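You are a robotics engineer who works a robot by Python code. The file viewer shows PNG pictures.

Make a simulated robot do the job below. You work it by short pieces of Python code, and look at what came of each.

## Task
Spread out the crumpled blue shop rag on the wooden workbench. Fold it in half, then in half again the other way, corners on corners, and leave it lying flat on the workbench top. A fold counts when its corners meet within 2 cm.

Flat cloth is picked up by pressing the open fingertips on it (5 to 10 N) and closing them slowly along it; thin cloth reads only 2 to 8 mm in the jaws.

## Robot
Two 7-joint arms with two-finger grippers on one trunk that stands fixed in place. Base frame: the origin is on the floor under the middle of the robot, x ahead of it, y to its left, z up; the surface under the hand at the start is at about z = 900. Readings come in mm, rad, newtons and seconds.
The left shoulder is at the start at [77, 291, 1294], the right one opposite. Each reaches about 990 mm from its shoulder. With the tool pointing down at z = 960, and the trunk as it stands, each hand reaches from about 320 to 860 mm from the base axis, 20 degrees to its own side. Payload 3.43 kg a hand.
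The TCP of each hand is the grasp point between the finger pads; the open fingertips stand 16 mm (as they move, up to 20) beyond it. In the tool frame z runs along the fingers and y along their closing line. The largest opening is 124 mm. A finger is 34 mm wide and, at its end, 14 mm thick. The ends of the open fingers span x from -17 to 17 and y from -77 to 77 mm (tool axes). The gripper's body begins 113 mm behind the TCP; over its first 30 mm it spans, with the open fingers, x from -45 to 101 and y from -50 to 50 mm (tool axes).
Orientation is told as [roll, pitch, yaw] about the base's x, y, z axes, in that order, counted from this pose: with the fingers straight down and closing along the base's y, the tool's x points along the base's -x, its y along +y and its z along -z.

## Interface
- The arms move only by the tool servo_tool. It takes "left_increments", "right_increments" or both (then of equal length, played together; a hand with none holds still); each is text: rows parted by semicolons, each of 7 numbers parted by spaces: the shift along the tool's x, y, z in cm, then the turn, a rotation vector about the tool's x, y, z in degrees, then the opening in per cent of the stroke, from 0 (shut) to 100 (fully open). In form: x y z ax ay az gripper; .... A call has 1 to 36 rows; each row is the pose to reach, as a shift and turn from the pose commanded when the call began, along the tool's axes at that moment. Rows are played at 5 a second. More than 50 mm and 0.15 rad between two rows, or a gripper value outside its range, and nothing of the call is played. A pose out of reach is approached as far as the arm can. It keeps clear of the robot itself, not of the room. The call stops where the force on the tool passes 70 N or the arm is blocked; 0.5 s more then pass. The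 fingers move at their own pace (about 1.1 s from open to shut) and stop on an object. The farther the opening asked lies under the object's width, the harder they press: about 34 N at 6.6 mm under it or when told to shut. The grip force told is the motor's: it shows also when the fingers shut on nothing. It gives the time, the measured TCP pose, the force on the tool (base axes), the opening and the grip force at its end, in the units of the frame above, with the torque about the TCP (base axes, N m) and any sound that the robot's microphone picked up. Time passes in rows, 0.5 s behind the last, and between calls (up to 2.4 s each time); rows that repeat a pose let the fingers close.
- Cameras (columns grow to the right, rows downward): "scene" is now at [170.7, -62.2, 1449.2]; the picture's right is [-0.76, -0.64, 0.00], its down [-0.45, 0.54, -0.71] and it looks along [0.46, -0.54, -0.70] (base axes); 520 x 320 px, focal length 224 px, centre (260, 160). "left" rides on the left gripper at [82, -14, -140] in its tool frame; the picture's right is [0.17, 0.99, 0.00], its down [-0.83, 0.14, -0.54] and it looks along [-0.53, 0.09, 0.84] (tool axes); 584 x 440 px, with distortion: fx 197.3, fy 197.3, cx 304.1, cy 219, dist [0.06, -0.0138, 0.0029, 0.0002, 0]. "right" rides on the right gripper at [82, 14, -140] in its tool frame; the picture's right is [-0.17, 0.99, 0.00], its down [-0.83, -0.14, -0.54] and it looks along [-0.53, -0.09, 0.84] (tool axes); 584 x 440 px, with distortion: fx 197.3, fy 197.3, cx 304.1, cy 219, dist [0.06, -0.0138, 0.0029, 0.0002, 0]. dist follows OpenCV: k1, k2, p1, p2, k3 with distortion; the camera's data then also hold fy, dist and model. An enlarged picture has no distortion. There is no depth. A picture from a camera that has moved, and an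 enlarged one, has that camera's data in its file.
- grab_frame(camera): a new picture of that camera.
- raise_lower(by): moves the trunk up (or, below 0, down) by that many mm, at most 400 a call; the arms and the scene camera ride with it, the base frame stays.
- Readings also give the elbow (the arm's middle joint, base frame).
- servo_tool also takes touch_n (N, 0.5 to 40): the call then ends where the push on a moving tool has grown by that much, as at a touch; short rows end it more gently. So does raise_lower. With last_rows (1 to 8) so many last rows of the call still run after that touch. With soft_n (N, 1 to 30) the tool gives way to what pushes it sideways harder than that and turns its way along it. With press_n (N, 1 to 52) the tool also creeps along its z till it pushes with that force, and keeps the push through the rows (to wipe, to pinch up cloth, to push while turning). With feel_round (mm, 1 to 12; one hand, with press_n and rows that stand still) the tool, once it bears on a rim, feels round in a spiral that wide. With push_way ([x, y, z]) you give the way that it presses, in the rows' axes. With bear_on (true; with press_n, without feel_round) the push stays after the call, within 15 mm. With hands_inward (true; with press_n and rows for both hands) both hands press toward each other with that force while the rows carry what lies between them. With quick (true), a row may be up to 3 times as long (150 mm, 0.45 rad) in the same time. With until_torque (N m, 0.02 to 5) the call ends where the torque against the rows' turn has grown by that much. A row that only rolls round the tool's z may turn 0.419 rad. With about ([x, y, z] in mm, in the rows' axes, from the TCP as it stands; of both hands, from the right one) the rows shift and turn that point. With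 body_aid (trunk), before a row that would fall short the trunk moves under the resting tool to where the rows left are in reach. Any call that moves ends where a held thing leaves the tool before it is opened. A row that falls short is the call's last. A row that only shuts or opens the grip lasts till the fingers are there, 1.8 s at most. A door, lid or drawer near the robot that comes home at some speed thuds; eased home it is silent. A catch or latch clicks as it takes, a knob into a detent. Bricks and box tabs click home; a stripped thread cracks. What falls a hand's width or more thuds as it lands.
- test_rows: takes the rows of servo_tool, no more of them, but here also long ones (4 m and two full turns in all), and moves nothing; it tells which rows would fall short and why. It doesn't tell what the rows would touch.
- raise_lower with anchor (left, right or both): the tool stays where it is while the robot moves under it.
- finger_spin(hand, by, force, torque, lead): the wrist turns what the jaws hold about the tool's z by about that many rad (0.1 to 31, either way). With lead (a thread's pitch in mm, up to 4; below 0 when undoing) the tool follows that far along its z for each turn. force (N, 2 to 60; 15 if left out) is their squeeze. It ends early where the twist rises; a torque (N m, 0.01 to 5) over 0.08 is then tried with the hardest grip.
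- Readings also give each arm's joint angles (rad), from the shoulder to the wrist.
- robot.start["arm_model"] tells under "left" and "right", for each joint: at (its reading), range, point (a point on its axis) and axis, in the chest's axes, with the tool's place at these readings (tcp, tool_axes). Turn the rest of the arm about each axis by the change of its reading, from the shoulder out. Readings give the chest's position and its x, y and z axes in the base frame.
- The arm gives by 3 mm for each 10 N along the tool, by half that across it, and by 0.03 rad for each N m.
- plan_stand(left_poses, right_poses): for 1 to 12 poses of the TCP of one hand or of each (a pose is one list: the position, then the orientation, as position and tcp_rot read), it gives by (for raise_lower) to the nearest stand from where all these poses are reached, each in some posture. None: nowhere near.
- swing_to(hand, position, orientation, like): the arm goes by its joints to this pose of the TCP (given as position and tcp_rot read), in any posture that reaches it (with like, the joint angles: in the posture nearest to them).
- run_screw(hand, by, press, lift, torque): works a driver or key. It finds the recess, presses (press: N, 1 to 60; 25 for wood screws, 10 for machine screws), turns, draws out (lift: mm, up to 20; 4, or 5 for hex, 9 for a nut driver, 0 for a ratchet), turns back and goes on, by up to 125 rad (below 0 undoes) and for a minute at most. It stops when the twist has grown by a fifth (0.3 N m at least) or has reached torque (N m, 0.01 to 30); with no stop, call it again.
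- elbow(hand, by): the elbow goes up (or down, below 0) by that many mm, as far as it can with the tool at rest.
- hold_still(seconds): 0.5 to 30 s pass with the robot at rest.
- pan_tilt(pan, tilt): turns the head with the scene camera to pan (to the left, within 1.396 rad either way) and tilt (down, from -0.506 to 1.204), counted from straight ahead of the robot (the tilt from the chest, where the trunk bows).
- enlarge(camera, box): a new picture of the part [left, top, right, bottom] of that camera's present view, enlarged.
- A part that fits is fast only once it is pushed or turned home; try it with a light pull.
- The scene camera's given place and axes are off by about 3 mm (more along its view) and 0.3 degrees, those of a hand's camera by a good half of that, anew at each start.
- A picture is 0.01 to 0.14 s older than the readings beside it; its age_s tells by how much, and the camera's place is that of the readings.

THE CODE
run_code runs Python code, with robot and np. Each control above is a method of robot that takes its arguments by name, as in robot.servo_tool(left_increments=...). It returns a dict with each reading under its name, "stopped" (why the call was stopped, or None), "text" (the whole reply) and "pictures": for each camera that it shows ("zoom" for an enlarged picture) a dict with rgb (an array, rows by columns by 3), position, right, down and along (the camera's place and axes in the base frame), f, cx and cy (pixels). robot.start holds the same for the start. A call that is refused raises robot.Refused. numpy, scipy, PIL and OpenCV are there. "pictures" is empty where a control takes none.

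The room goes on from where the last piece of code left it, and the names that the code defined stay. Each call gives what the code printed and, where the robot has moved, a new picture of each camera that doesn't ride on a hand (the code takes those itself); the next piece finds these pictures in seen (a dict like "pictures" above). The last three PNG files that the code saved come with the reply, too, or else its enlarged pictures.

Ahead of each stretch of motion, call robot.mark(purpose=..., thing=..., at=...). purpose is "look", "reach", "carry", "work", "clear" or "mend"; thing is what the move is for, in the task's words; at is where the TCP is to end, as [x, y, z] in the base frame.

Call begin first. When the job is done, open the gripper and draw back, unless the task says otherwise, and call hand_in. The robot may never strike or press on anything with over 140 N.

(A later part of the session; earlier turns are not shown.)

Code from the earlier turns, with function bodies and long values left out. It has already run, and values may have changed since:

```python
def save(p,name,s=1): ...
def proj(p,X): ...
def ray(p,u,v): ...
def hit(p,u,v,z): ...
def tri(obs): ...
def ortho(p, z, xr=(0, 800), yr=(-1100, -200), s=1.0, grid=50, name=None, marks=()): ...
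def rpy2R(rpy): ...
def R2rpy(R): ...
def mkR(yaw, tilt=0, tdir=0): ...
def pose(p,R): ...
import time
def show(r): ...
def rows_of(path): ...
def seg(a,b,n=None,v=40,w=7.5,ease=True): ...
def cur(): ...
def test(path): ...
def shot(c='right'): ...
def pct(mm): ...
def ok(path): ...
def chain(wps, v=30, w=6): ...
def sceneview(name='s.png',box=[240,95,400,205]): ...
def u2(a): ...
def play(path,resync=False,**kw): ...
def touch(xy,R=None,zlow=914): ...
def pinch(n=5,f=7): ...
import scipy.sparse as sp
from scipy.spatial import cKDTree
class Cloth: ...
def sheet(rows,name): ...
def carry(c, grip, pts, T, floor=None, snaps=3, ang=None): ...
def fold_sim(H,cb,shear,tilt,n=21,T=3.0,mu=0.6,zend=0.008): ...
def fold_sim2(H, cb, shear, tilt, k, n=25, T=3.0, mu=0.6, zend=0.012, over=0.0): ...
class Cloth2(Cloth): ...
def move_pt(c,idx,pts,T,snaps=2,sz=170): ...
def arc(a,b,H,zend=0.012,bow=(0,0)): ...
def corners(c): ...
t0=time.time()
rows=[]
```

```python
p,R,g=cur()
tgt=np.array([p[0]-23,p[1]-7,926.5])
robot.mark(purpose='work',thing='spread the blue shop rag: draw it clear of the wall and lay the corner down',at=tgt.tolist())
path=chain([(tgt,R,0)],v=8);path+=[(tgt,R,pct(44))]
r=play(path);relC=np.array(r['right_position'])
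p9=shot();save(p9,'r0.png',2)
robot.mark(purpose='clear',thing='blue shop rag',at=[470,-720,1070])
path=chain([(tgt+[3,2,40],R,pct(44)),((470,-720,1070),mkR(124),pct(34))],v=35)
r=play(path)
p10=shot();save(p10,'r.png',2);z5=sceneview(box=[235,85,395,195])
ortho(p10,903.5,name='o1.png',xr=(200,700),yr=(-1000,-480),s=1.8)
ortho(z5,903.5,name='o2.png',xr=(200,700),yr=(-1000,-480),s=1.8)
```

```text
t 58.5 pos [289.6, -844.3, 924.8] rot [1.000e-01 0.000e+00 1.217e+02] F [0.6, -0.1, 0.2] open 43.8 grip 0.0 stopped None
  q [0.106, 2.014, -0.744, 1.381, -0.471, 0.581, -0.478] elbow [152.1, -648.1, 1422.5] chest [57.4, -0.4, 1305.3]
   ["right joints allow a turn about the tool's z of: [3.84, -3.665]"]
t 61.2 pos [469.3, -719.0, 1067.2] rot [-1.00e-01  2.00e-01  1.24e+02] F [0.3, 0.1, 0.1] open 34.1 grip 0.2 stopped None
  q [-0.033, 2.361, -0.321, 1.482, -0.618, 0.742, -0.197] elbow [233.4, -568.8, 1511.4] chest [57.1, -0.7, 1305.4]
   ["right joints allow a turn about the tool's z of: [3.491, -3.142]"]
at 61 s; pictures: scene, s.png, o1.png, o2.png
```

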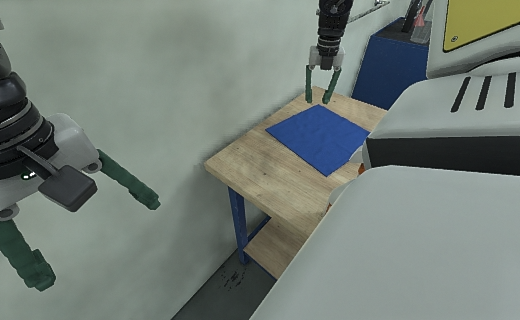

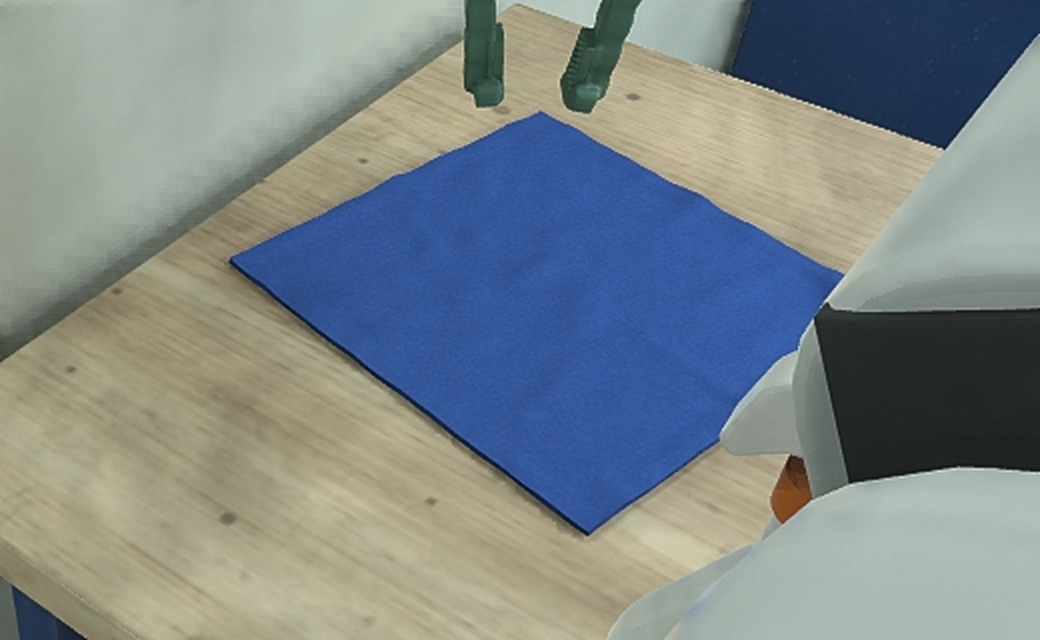

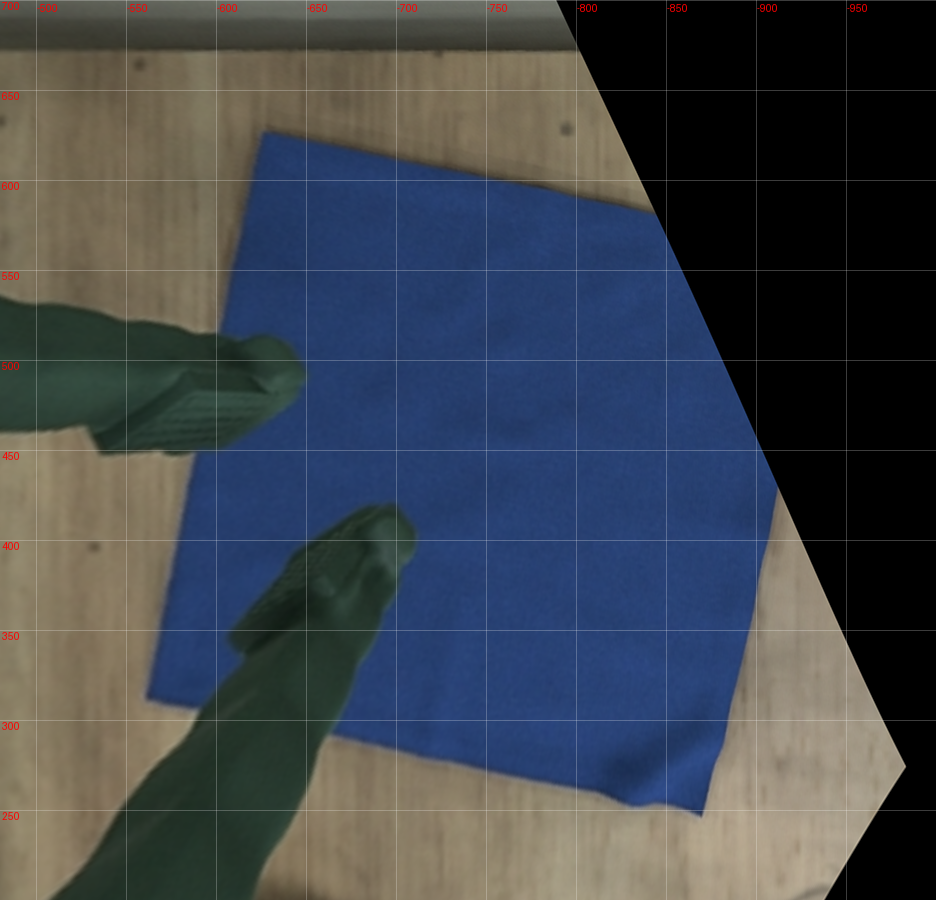

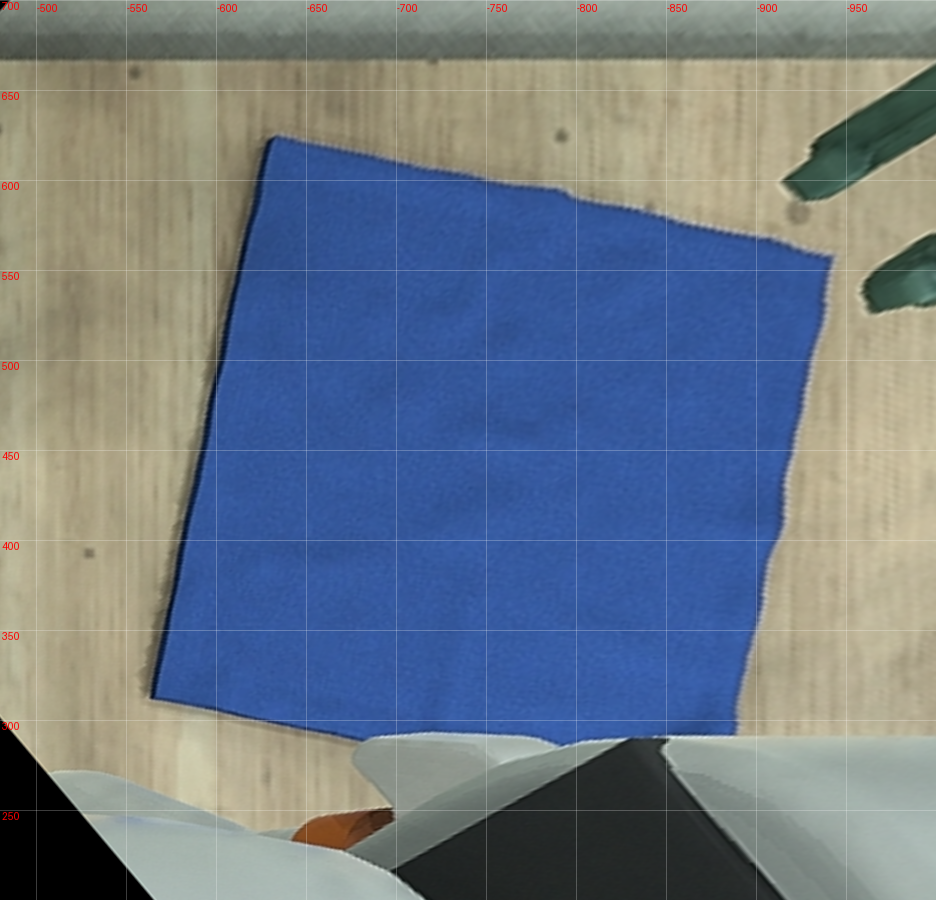

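```python
def zoomat(cam,p,X,w=60):
    u,v=proj(p,np.array(X,float));h=w*0.755
    W,H=(584,440) if cam!='scene' else (520,320)
    l=min(max(0,u-w/2),W-w);t=min(max(0,v-h/2),H-h)
    return robot.enlarge(camera=cam,box=[int(l),int(t),int(l+w),int(t+h)])['pictures']['zoom']
zc=zoomat('right',p10,(270,-850,903),110);save(zc,'z1.png',1.5)
save(p9,'r0.png',2)
print(zc['rgb'].shape)
```

```text
(443, 584, 3)
at 61 s; pictures: z1.png, r0.png
```

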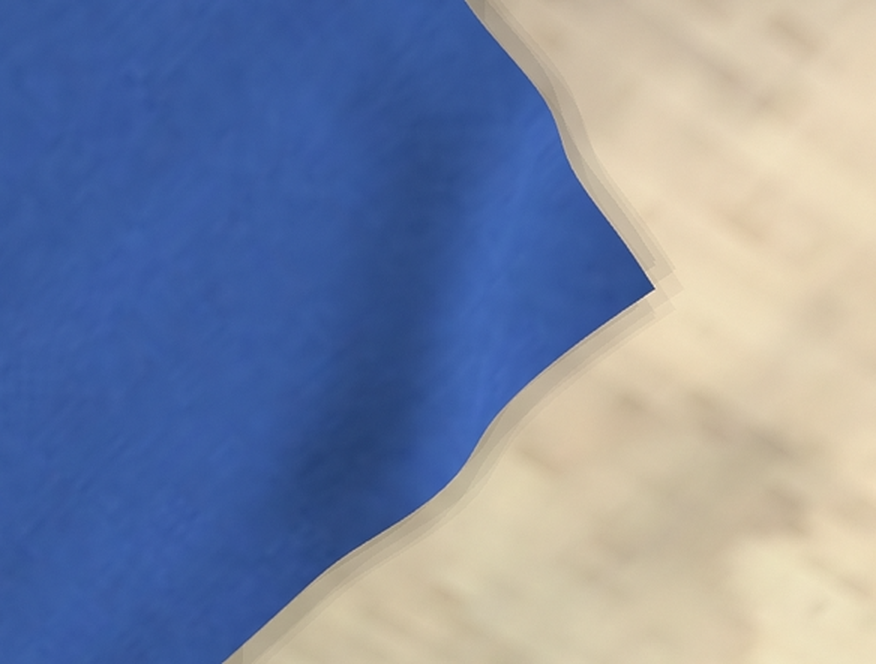

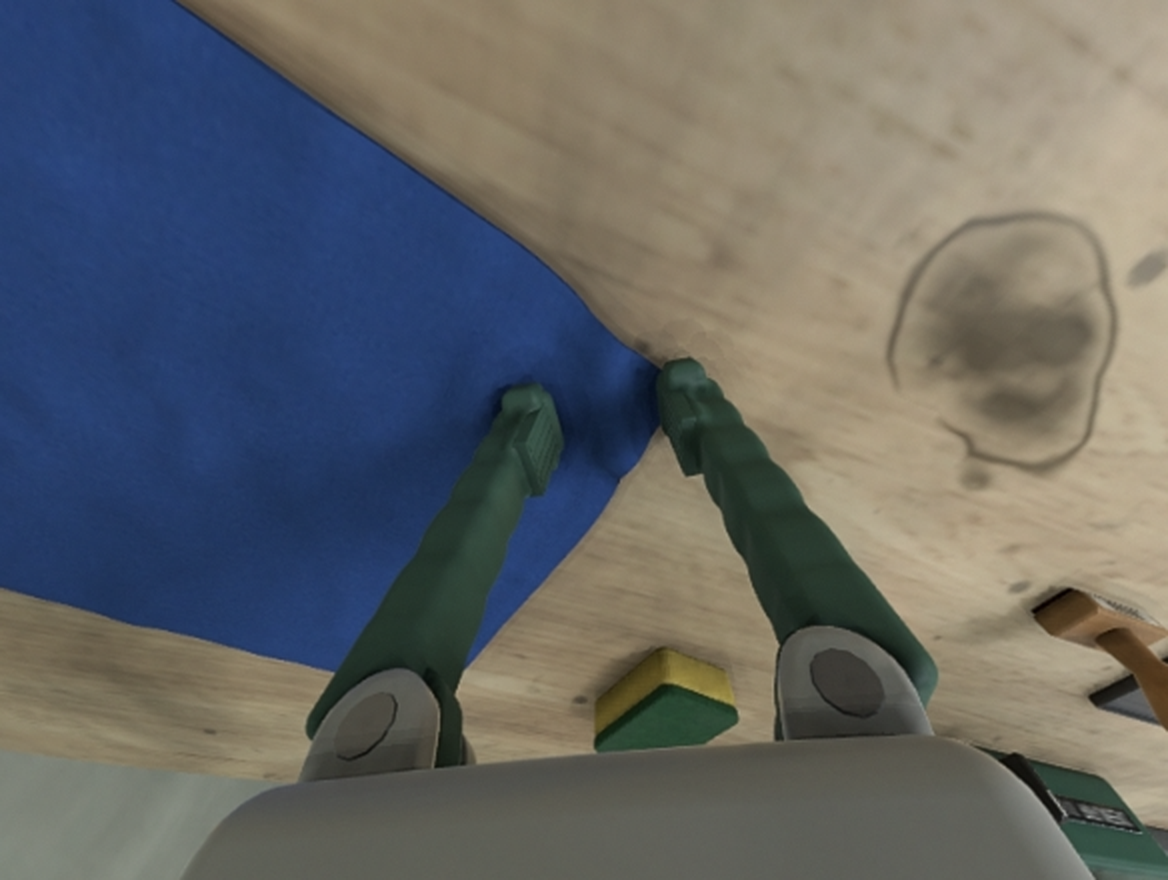

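```python
A=np.array([627,-626.]);D=np.array([311,-561.])
gA=A-30*u2(33.4);Rg=mkR(123.4)
robot.mark(purpose='reach',thing='far left corner of the blue shop rag',at=[gA[0],gA[1],921])
path=chain([((gA[0]-12,gA[1]-8,985),Rg,pct(34)),((gA[0],gA[1],942),Rg,pct(34))],v=32)
test(path);r=play(path)
p11=shot();save(p11,'r.png',2)
ortho(p11,903.5,name='o1.png',xr=(500,700),yr=(-740,-540),s=4,grid=20,marks=[gA,r['right_position'],A])
```

```text
TEST every row is in reach
t 63.2 pos [602.0, -643.0, 938.9] rot [2.000e-01 1.000e-01 1.234e+02] F [0.6, -1.4, 0.2] open 34.1 grip 0.1 stopped None
  q [-0.611, 2.459, 0.077, 1.192, -0.496, 0.712, 0.058] elbow [361.5, -529.8, 1408.8] chest [57.8, -0.5, 1305.3]
   ["right joints allow a turn about the tool's z of: [3.491, -3.316]"]
at 63 s; pictures: scene, r.png, o1.png
```

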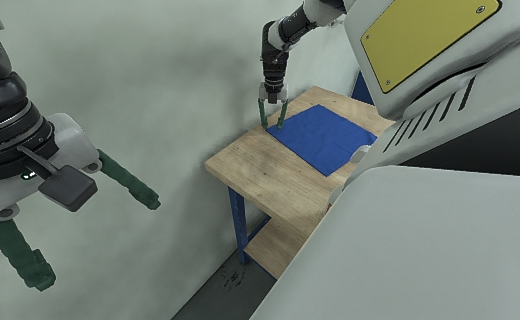

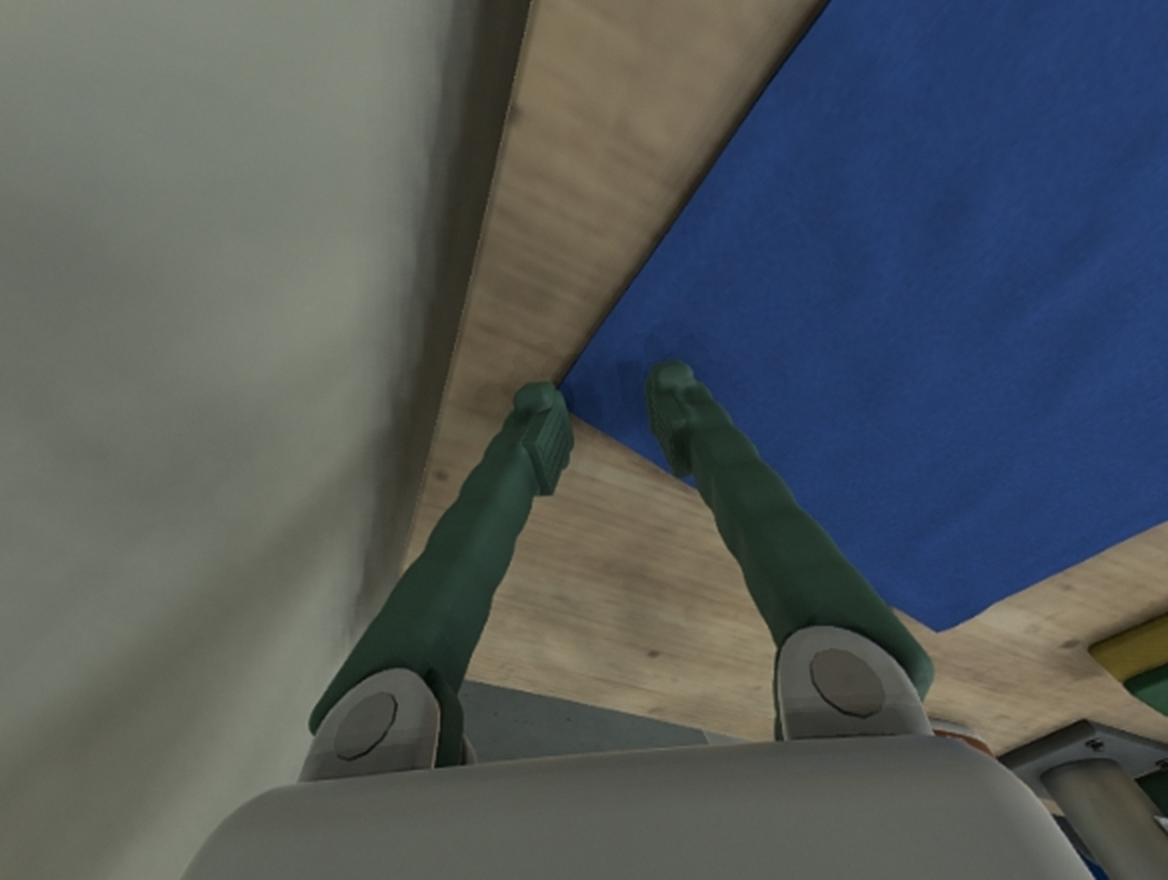

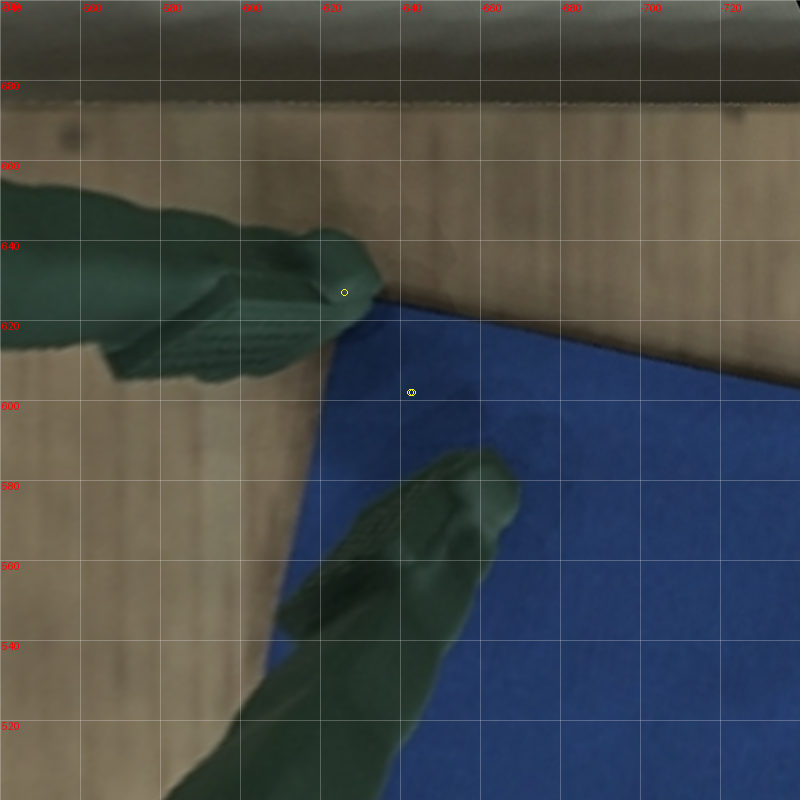

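```python
def touch(xy,R=None):
    p,Rc,g=cur();R=Rc if R is None else R
    path=seg(cur(),((xy[0],xy[1],929),R,g),n=2,ease=False)+seg(((xy[0],xy[1],929),R,g),((xy[0],xy[1],917),R,g),n=3,ease=False)
    return play(path,touch_n=3)
def pinch(n=4,f=7):
    p,R,g=cur()
    path=[(p,R,g)]*2+[(p,R,g*(1-(i+1)/n)) for i in range(n)]
    path+=[path[-1]]
    return play(path,press_n=f,resync=True)
r=touch(gA);r=pinch()
p12=shot();save(p12,'r.png',2)
z=robot.enlarge(camera='right',box=[230,140,380,250])['pictures']['zoom'];save(z,'z.png',2)
z5=sceneview(box=[235,85,395,195]);
```

```text
t 64.8 pos [601.9, -641.4, 922.5] rot [1.000e-01 1.000e-01 1.234e+02] F [-0.1, 0.0, 1.4] open 34.1 grip 0.0 stopped stopped in row 5 (right hand): the force on the tool changed by as much as was asked; the commanded pose now lies on the row's line, as far along as the tool got
  q [-0.653, 2.456, 0.093, 1.175, -0.478, 0.696, 0.065] elbow [361.8, -534.2, 1397.8] chest [57.4, -0.4, 1305.3]
   ["right joints allow a turn about the tool's z of: [3.491, -3.316]", "stopped in row 5 (right hand): the force on the tool changed by as much as was asked; the commanded pose now lies on the row's line, as far along as the tool got"]
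t 67.4 pos [600.8, -643.1, 919.3] rot [ 1.000e-01 -1.000e-01  1.233e+02] F [-2.3, -0.4, 6.9] open 4.0 grip 34.2 stopped None
  q [-0.663, 2.454, 0.094, 1.169, -0.475, 0.696, 0.065] elbow [363.8, -531.8, 1391.8] chest [57.4, 1.5, 1305.9]
   ["right joints allow a turn about the tool's z of: [3.491, -3.316]"]
at 71 s; pictures: scene, r.png, z.png, s.png
```

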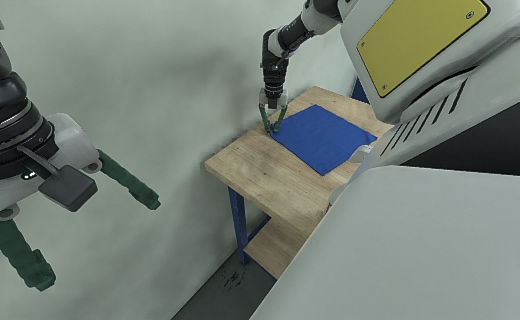

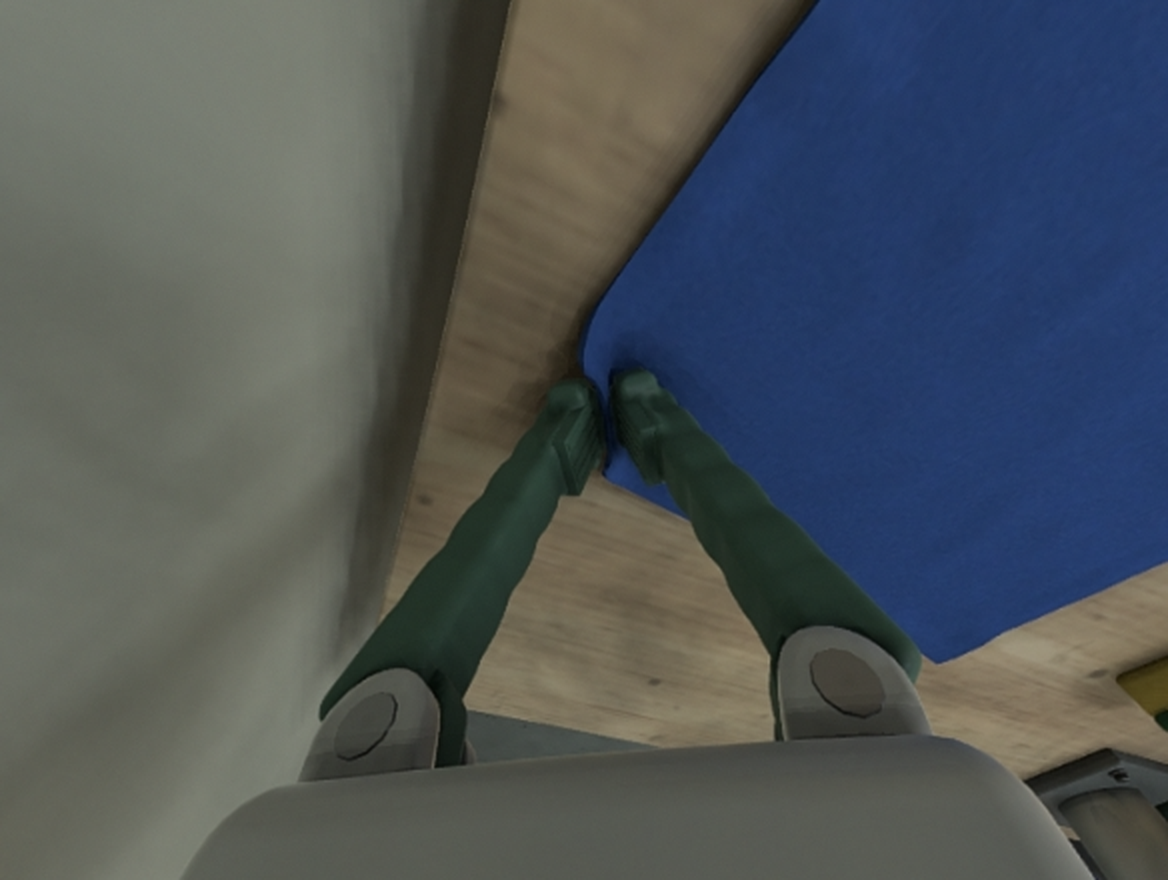

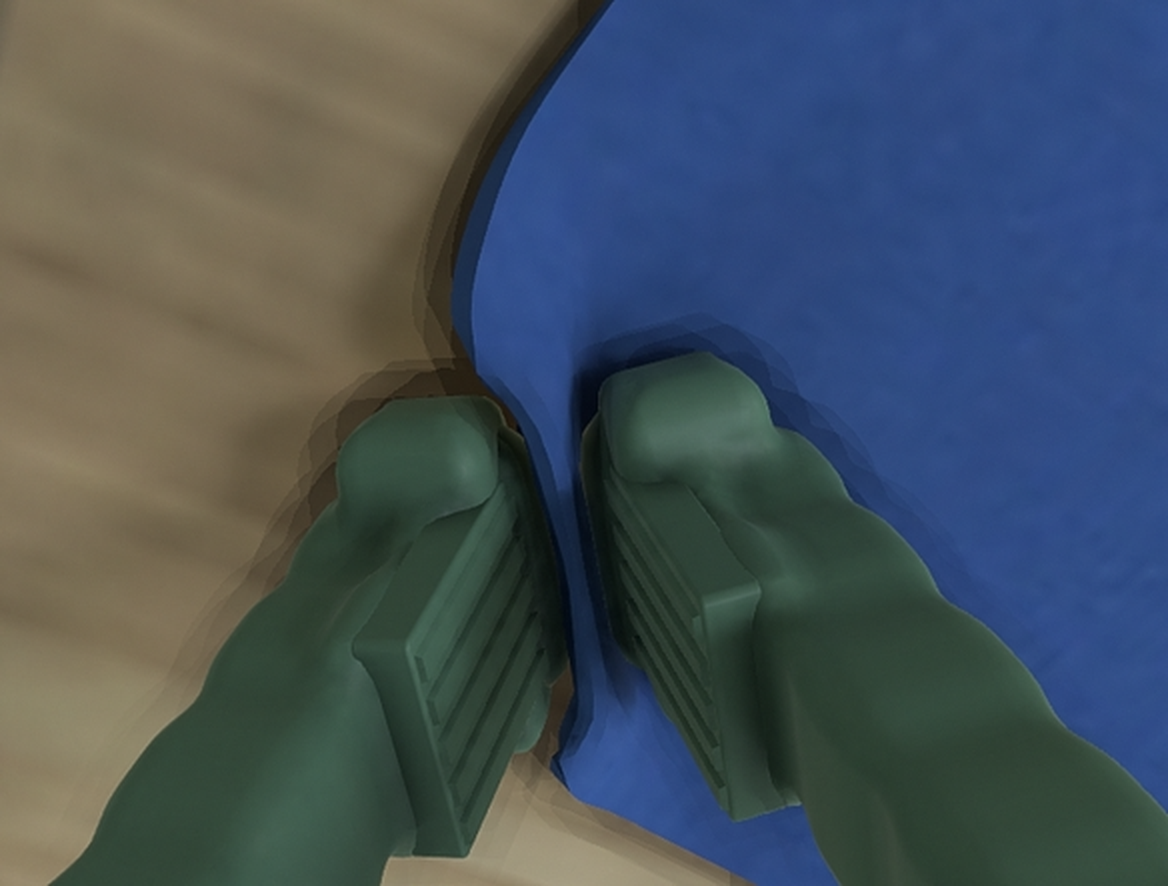

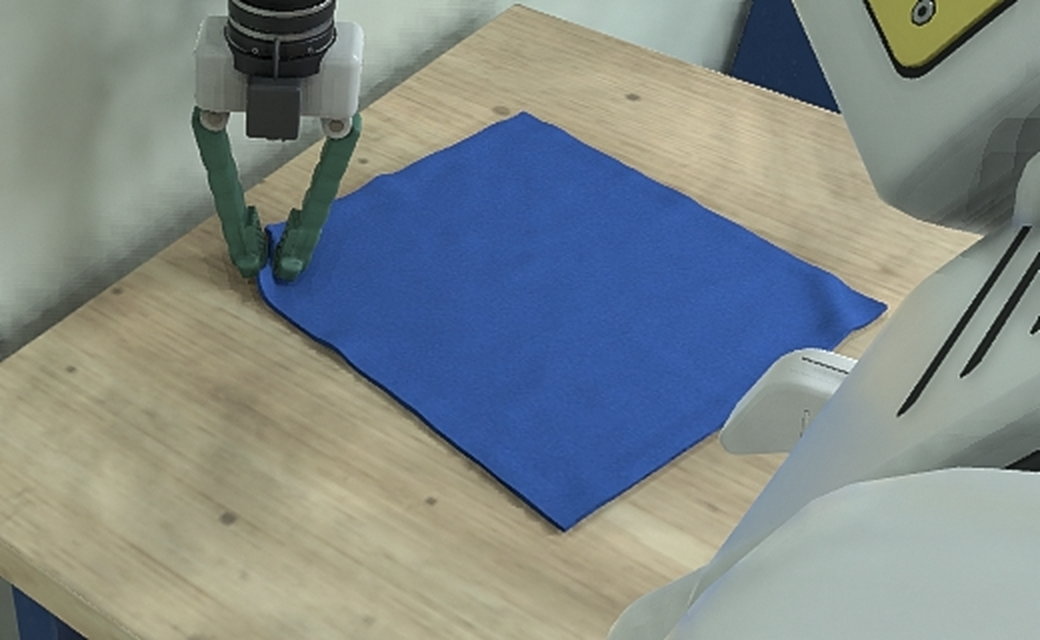

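```python
Ds=hit(z5,565/2,528/2,903.5);print('D scene',Ds,'C',hit(z5,888/2,307/2,903.5),'B',hit(z5,524/2,112/2,903.5))
D=Ds[:2]+[-2,4]
e1=u2(-11.6)
fin=D-43*u2(123.4);p0=cur()[0]
def arcpath(p0,fin,H,z1,yaw0,yaw1,t1=1.0,n=18,lean=None,t0=0.0):
    out=[]
    for t in np.linspace(t0,t1,n+1)[1:]:
        s=(1-np.cos(np.pi*t))/2
        xy=p0[:2]+(fin-p0[:2])*s;z=p0[2]+(z1-p0[2])*t+H*np.sin(np.pi*t)
        k=np.clip(t/0.85,0,1);k=0.5*k+0.5*(3*k*k-2*k**3)
        out.append((np.array([xy[0],xy[1],z]),mkR(yaw0+(yaw1-yaw0)*k,*((lean[0]*k,lean[1]) if lean else (0,0))),0))
    return out
path=arcpath(p0,fin,88,932,123.4,33.4,t1=0.84,n=17)
print(fin,path[-1][0]);t=test(path)
if 'every row' in t['text']:
    robot.mark(purpose='work',thing='first fold of the blue shop rag: far left corner onto near left corner',at=[fin[0],fin[1],932])
    r=play(path)
    p13=shot();save(p13,'r.png',2);z5=sceneview(box=[235,85,395,195])
    ortho(p13,903.5,name='o1.png',xr=(230,530),yr=(-760,-460),s=3,grid=20,marks=[fin,r['right_position'],D])
```

```text
D scene [ 323.50459138 -560.48855893  903.5       ] C [ 255.51775717 -872.54298142  903.5       ] B [ 565.56465346 -932.42855209  903.5       ]
[ 345.1752632  -592.38701705] [ 361.05620531 -595.48722964  972.03112332]
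TEST every row is in reach
t 77.8 pos [358.2, -595.1, 970.3] rot [-0.2  0.2 33.7] F [1.4, -2.9, -0.6] open 4.0 grip 33.7 stopped None
  q [0.394, 1.929, -0.288, 2.07, -1.08, 0.14, 1.478] elbow [119.0, -656.8, 1418.9] chest [59.5, 0.7, 1306.6]
   ["right joints allow a turn about the tool's z of: [1.571, -4.538]"]
at 80 s; pictures: scene, r.png, s.png, o1.png
```

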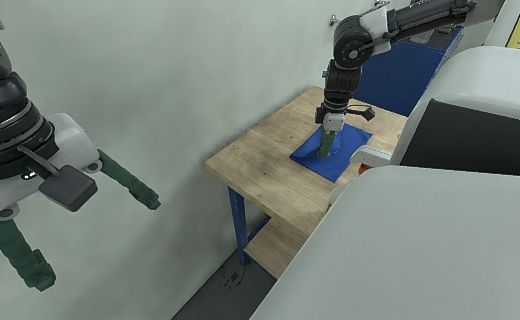

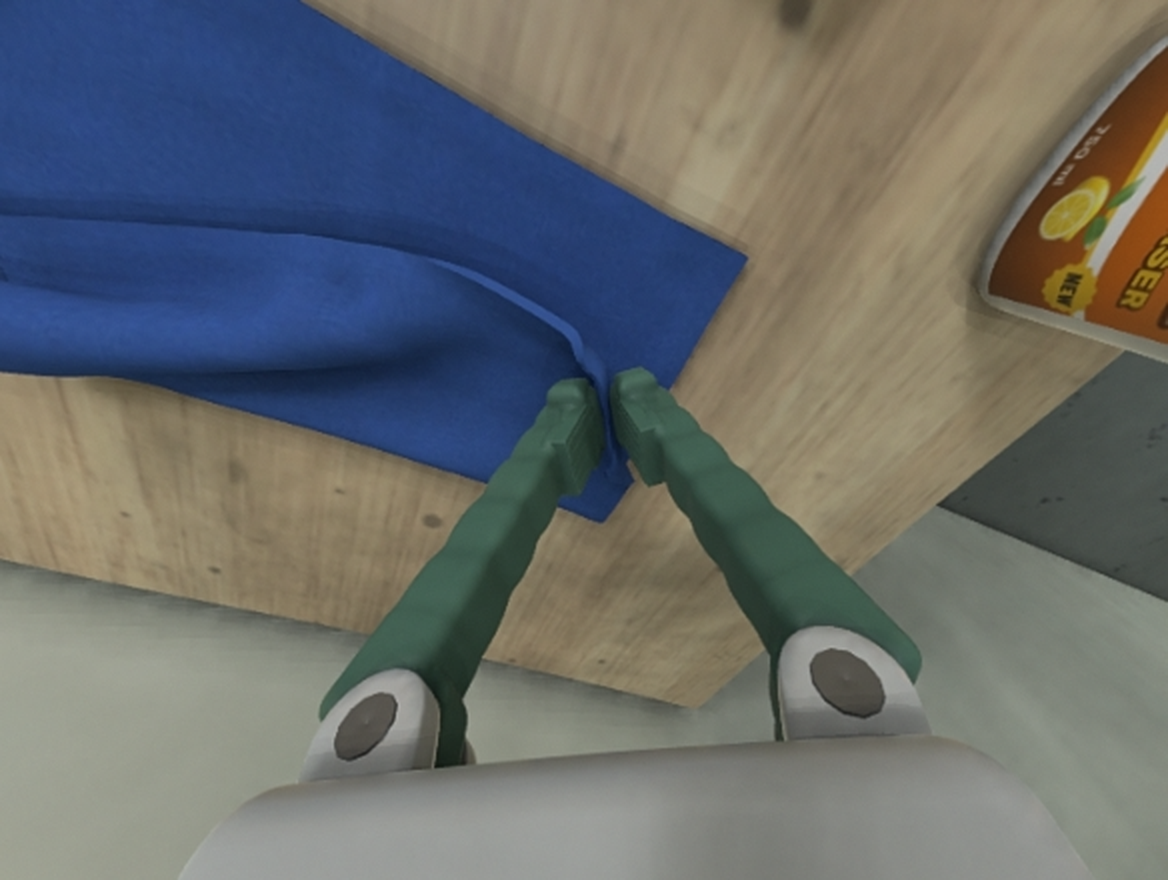

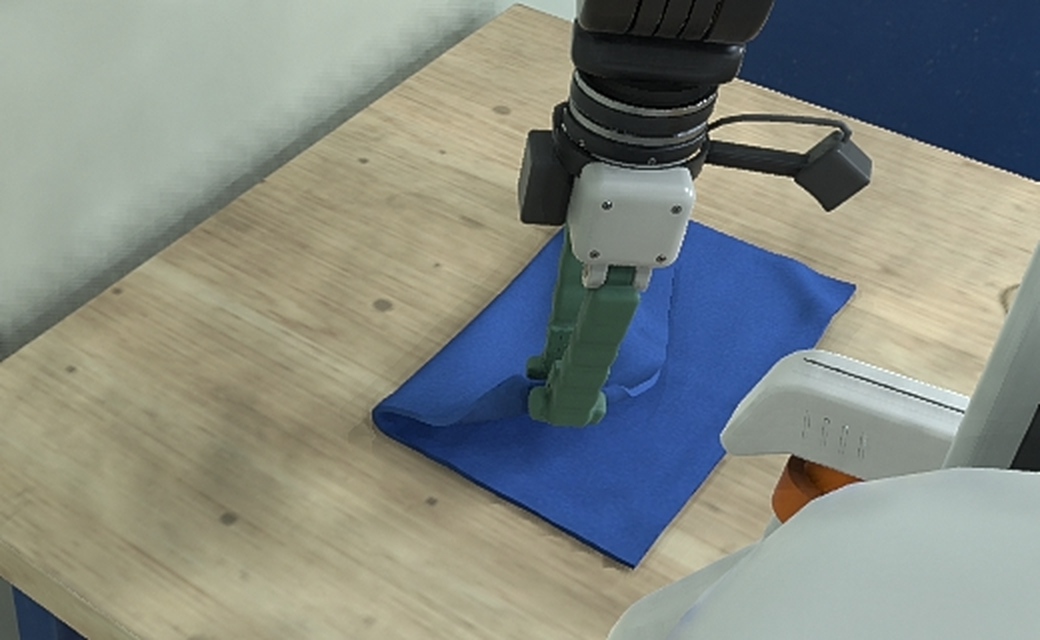

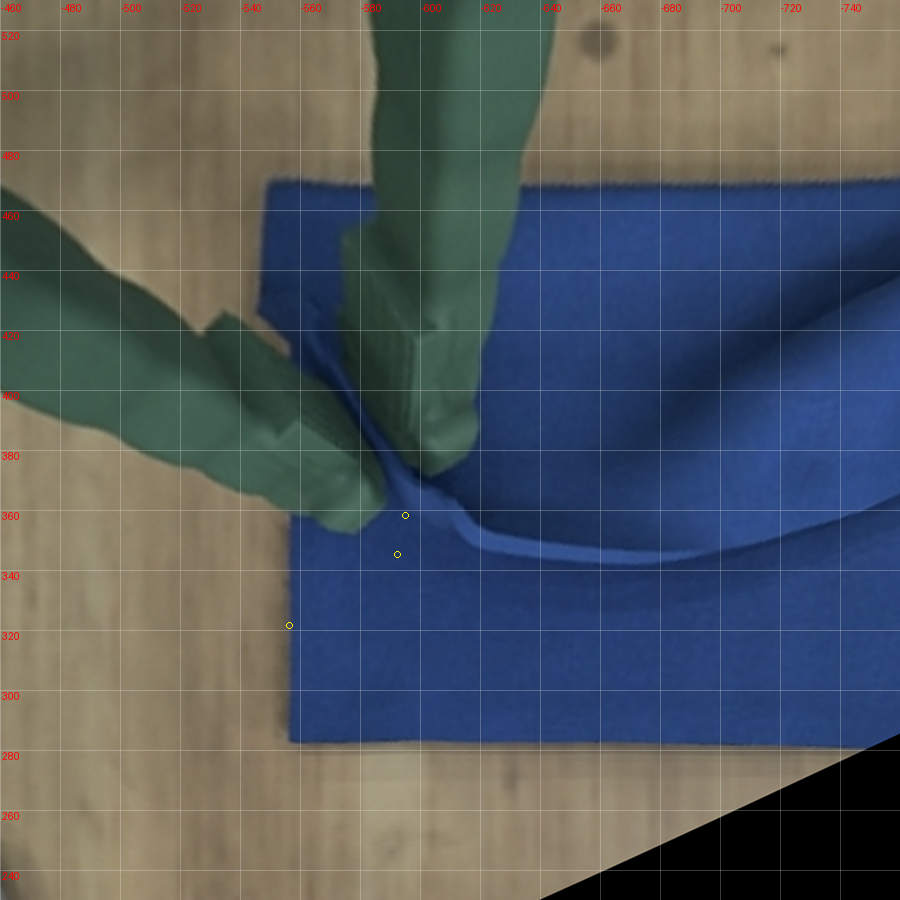

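```python
ortho(p13,903.5,name='o1.png',xr=(230,600),yr=(-950,-480),s=2,grid=50)
ortho(z5,903.5,name='o2.png',xr=(230,600),yr=(-950,-480),s=2,grid=50)
z=robot.enlarge(camera='right',box=[0,60,200,220])['pictures']['zoom'];save(z,'z.png',1.6)
```

```text
at 83 s; pictures: o1.png, o2.png, z.png
```

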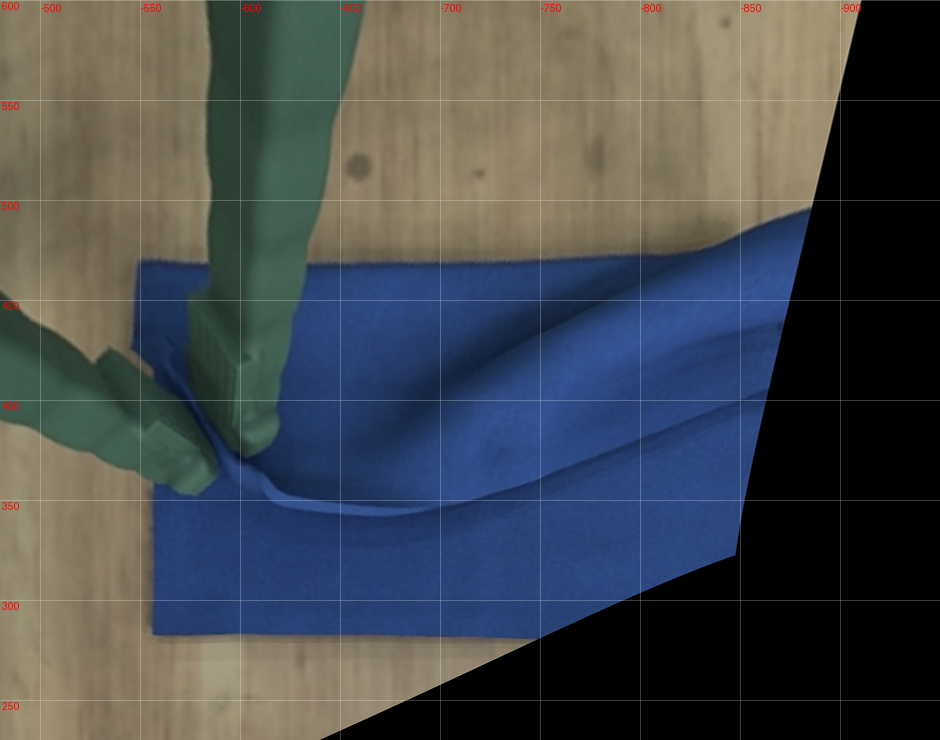

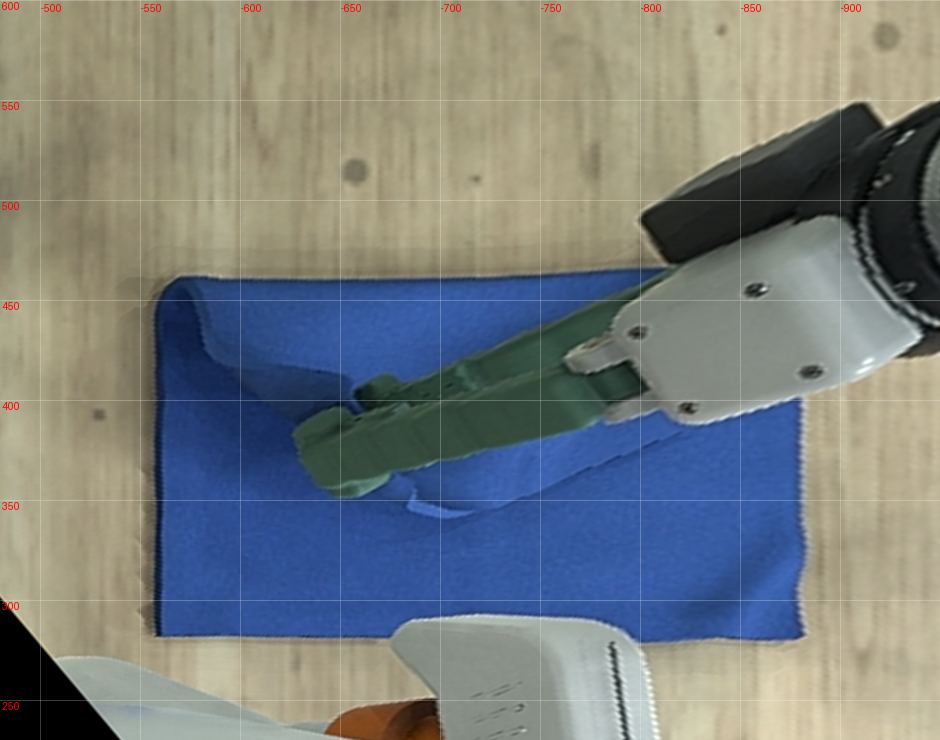

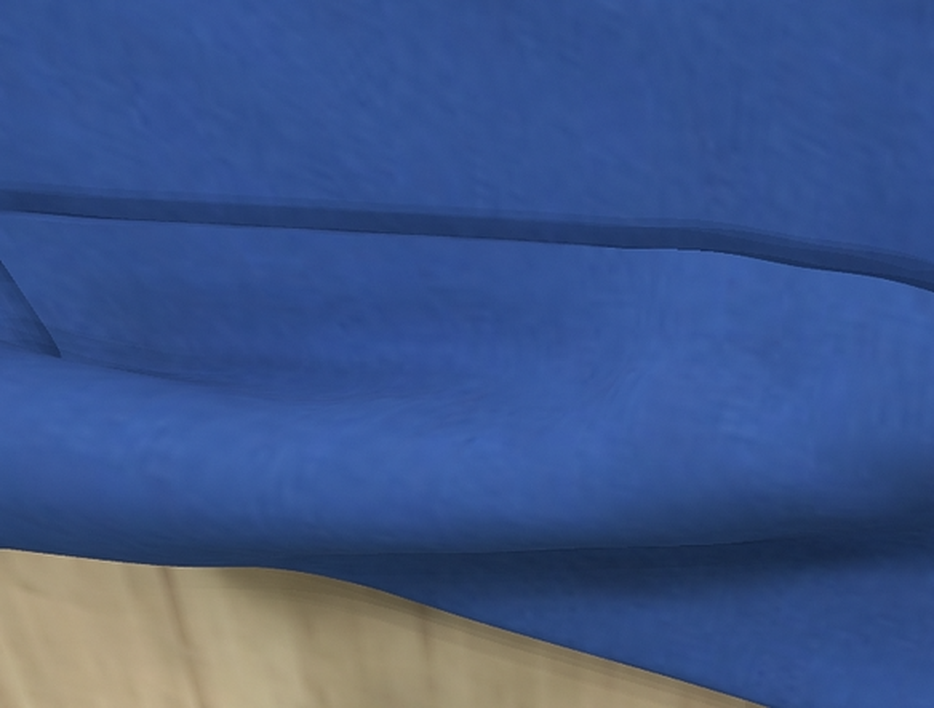

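```python
import copy
class Cloth3(Cloth2):
    def __init__(s,**k):
        super().__init__(**k);s.t=0.0045
    def pairs(s):
        n=s.n;X=s.x.reshape(n,n,3);N=np.cross(np.gradient(X,axis=0),np.gradient(X,axis=1)).reshape(-1,3)
        N/=np.linalg.norm(N,axis=1)[:,None]+1e-12
        pr=cKDTree(s.x).query_pairs(s.h*0.85,output_type='ndarray')
        pr=pr[np.abs(s.uv[pr[:,0]]-s.uv[pr[:,1]]).max(1)>1.5*s.h]
        i,j=pr[:,0],pr[:,1];nn=N[j]+N[i]*np.sign((N[i]*N[j]).sum(1))[:,None];nn/=np.linalg.norm(nn,axis=1)[:,None]+1e-12
        # a vertex lying face up on the table is always the lower one
        ti=(s.x[i,2]<0.001)&(N[i,2]>0.9);tj=(s.x[j,2]<0.001)&(N[j,2]>0.9)
        old=s.side[i,j];d=((s.x[i]-s.x[j])*nn).sum(1);new=(np.sign(d)*(abs(d)>0.0015)).astype(np.int8)
        sd=np.where(old!=0,old,new)
        if hasattr(s,'pi'): s.side[s.pi,s.pj]=0
        s.side[i,j]=sd;pn=nn*sd[:,None]
        pn[tj&~ti]=[0,0,1];pn[ti&~tj]=[0,0,-1]
        k=(np.abs(pn).sum(1)>0)&~(ti&tj)
        s.side[i[~k],j[~k]]=0
        s.pi,s.pj,s.pn=i[k],j[k],pn[k]
class Hand:
    # pinch: vertices near the jaw line are laid into a standing ridge and then ride with the hand
    def __init__(s,c,center,out,half=0.017):
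        s.c=c;o=np.array([np.cos(out),np.sin(out)]);t=np.array([-o[1],o[0]]);d=c.x[:,:2]-center
        a=d@o;b=d@t;s.idx=np.where((abs(a)<half+0.001)&(abs(b)<0.019)&(c.x[:,2]<0.012))[0]
        s.a,s.b,s.half=a[s.idx],b[s.idx],half;s.p=np.r_[center,0];s.yaw=out;s.tilt=0.;s.z0=c.x[s.idx,2].copy()
    def pos(s,p,yaw,tilt,be=1.42):
        y=s.a*np.cos(be)+np.sign(s.a)*0.0;z=(s.half-abs(s.a))*np.sin(be)+s.z0
        y,z=y*np.cos(tilt)-z*np.sin(tilt),y*np.sin(tilt)+z*np.cos(tilt)
        o=np.array([np.cos(yaw),np.sin(yaw),0]);t=np.array([-o[1],o[0],0])
        return p+y[:,None]*o+s.b[:,None]*t+z[:,None]*np.array([0,0,1.])
    def close(s): s.c.run(0.6,s.idx,lambda t:s.pos(s.p,s.yaw,0,1.42*t))
    def go(s,wps,T):
        W=np.vstack([np.r_[s.p,s.yaw,s.tilt],np.array(wps)]);tt=np.linspace(0,1,len(W))
        def tr(t):
            w=[np.interp(t,tt,W[:,k]) for k in range(5)];return s.pos(np.array(w[:3]),w[3],w[4])
        s.c.run(T,s.idx,tr);s.p,s.yaw,s.tilt=W[-1,:3],W[-1,3],W[-1,4]
def step1(cb,mu,muc,sh):
    c=Cloth3(n=21,L=0.32,c=cb,mu=mu,muc=muc,shear=sh);L=0.32
    H=Hand(c,np.array([0.0212,L-0.0212]),np.radians(135));H.close();p0=H.p.copy();fin=np.array([0.02,0.04])
    w=[]
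    for t in np.linspace(0,0.84,18)[1:]:
        s=(1-np.cos(np.pi*t))/2;k=np.clip(t/0.85,0,1)
        w.append(list(p0[:2]+(fin-p0[:2])*s)+[0.013*t+0.088*np.sin(np.pi*t),np.radians(135-90*k),0])
    ims=[]
    for a,b in [(0,6),(6,11),(11,17)]:
        H.go(w[a:b],0.2*(b-a));ims.append(c.draw(200,-0.08,0.4))
    return c,H,ims
t0=time.time();rows=[];sims={}
for prm in [(0.010,0.35,0.5,0.3),(0.014,0.35,0.5,0.3),(0.018,0.35,0.5,0.3),(0.018,0.6,0.6,0.3),(0.014,0.35,0.5,1.0),(0.022,0.5,0.5,0.3)]:
    c,H,ims=step1(*prm);sims[prm]=(c,H);rows.append(ims);print(prm,corners(c),time.time()-t0)
sheet([rows[i]+rows[i+1] for i in (0,2,4)],'sim.png')
```

```text
(0.01, 0.35, 0.5, 0.3) [[15, -69, 0], [33, 75, 68], [313, 48, 0], [218, 249, 17]] 6.8632073402404785
(0.014, 0.35, 0.5, 0.3) [[10, -55, 0], [35, 73, 68], [314, 45, 0], [287, 137, 4]] 13.494811296463013
(0.018, 0.35, 0.5, 0.3) [[4, -46, 0], [33, 76, 65], [312, 40, 0], [294, 105, 4]] 20.103240489959717
(0.018, 0.6, 0.6, 0.3) [[-4, 3, 0], [27, 72, 79], [316, 11, 0], [184, 278, 0]] 27.073879957199097
(0.014, 0.35, 0.5, 1.0) [[-2, -41, 0], [42, 61, 68], [308, 37, 0], [295, 100, 4]] 36.26519417762756
(0.022, 0.5, 0.5, 0.3) [[5, -43, 0], [33, 76, 65], [315, 36, 0], [296, 91, 4]] 41.97991371154785
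at 83 s; pictures: sim.png
```

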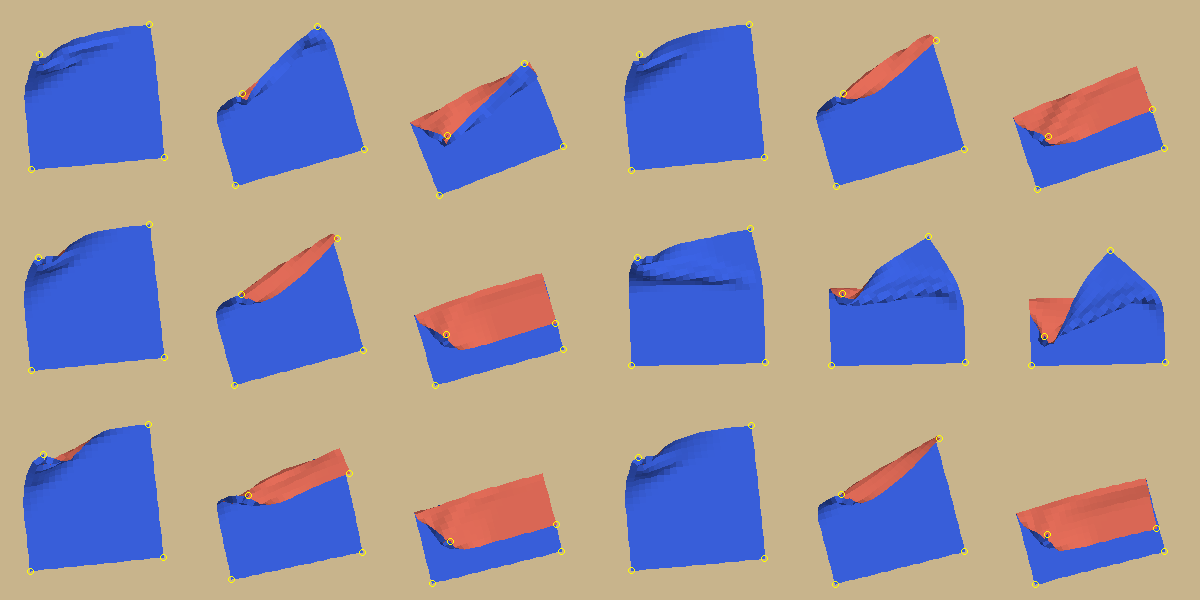

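```python
z=robot.enlarge(camera='right',box=[0,90,90,200])['pictures']['zoom'];print(z['rgb'].shape)
def enh(p,name,s=1.6):
    im=p['rgb'].astype(float);b=im[...,2]
    m=(im[...,2]>im[...,0]*1.5);lo,hi=np.percentile(b[m],[0.5,99.8])
    g=np.clip((b-lo)/(hi-lo),0,1)*255;o=np.where(m[...,None],g[...,None].repeat(3,2),im).astype(np.uint8)
    save({'rgb':o},name,s)
enh(z,'z.png',2)
z=robot.enlarge(camera='scene',box=[305,110,375,165])['pictures']['zoom'];enh(z,'z2.png',2)
enh(shot(),'z3.png',2)
```

```text
(443, 584, 3)
at 88 s; pictures: z.png, z2.png, z3.png
```

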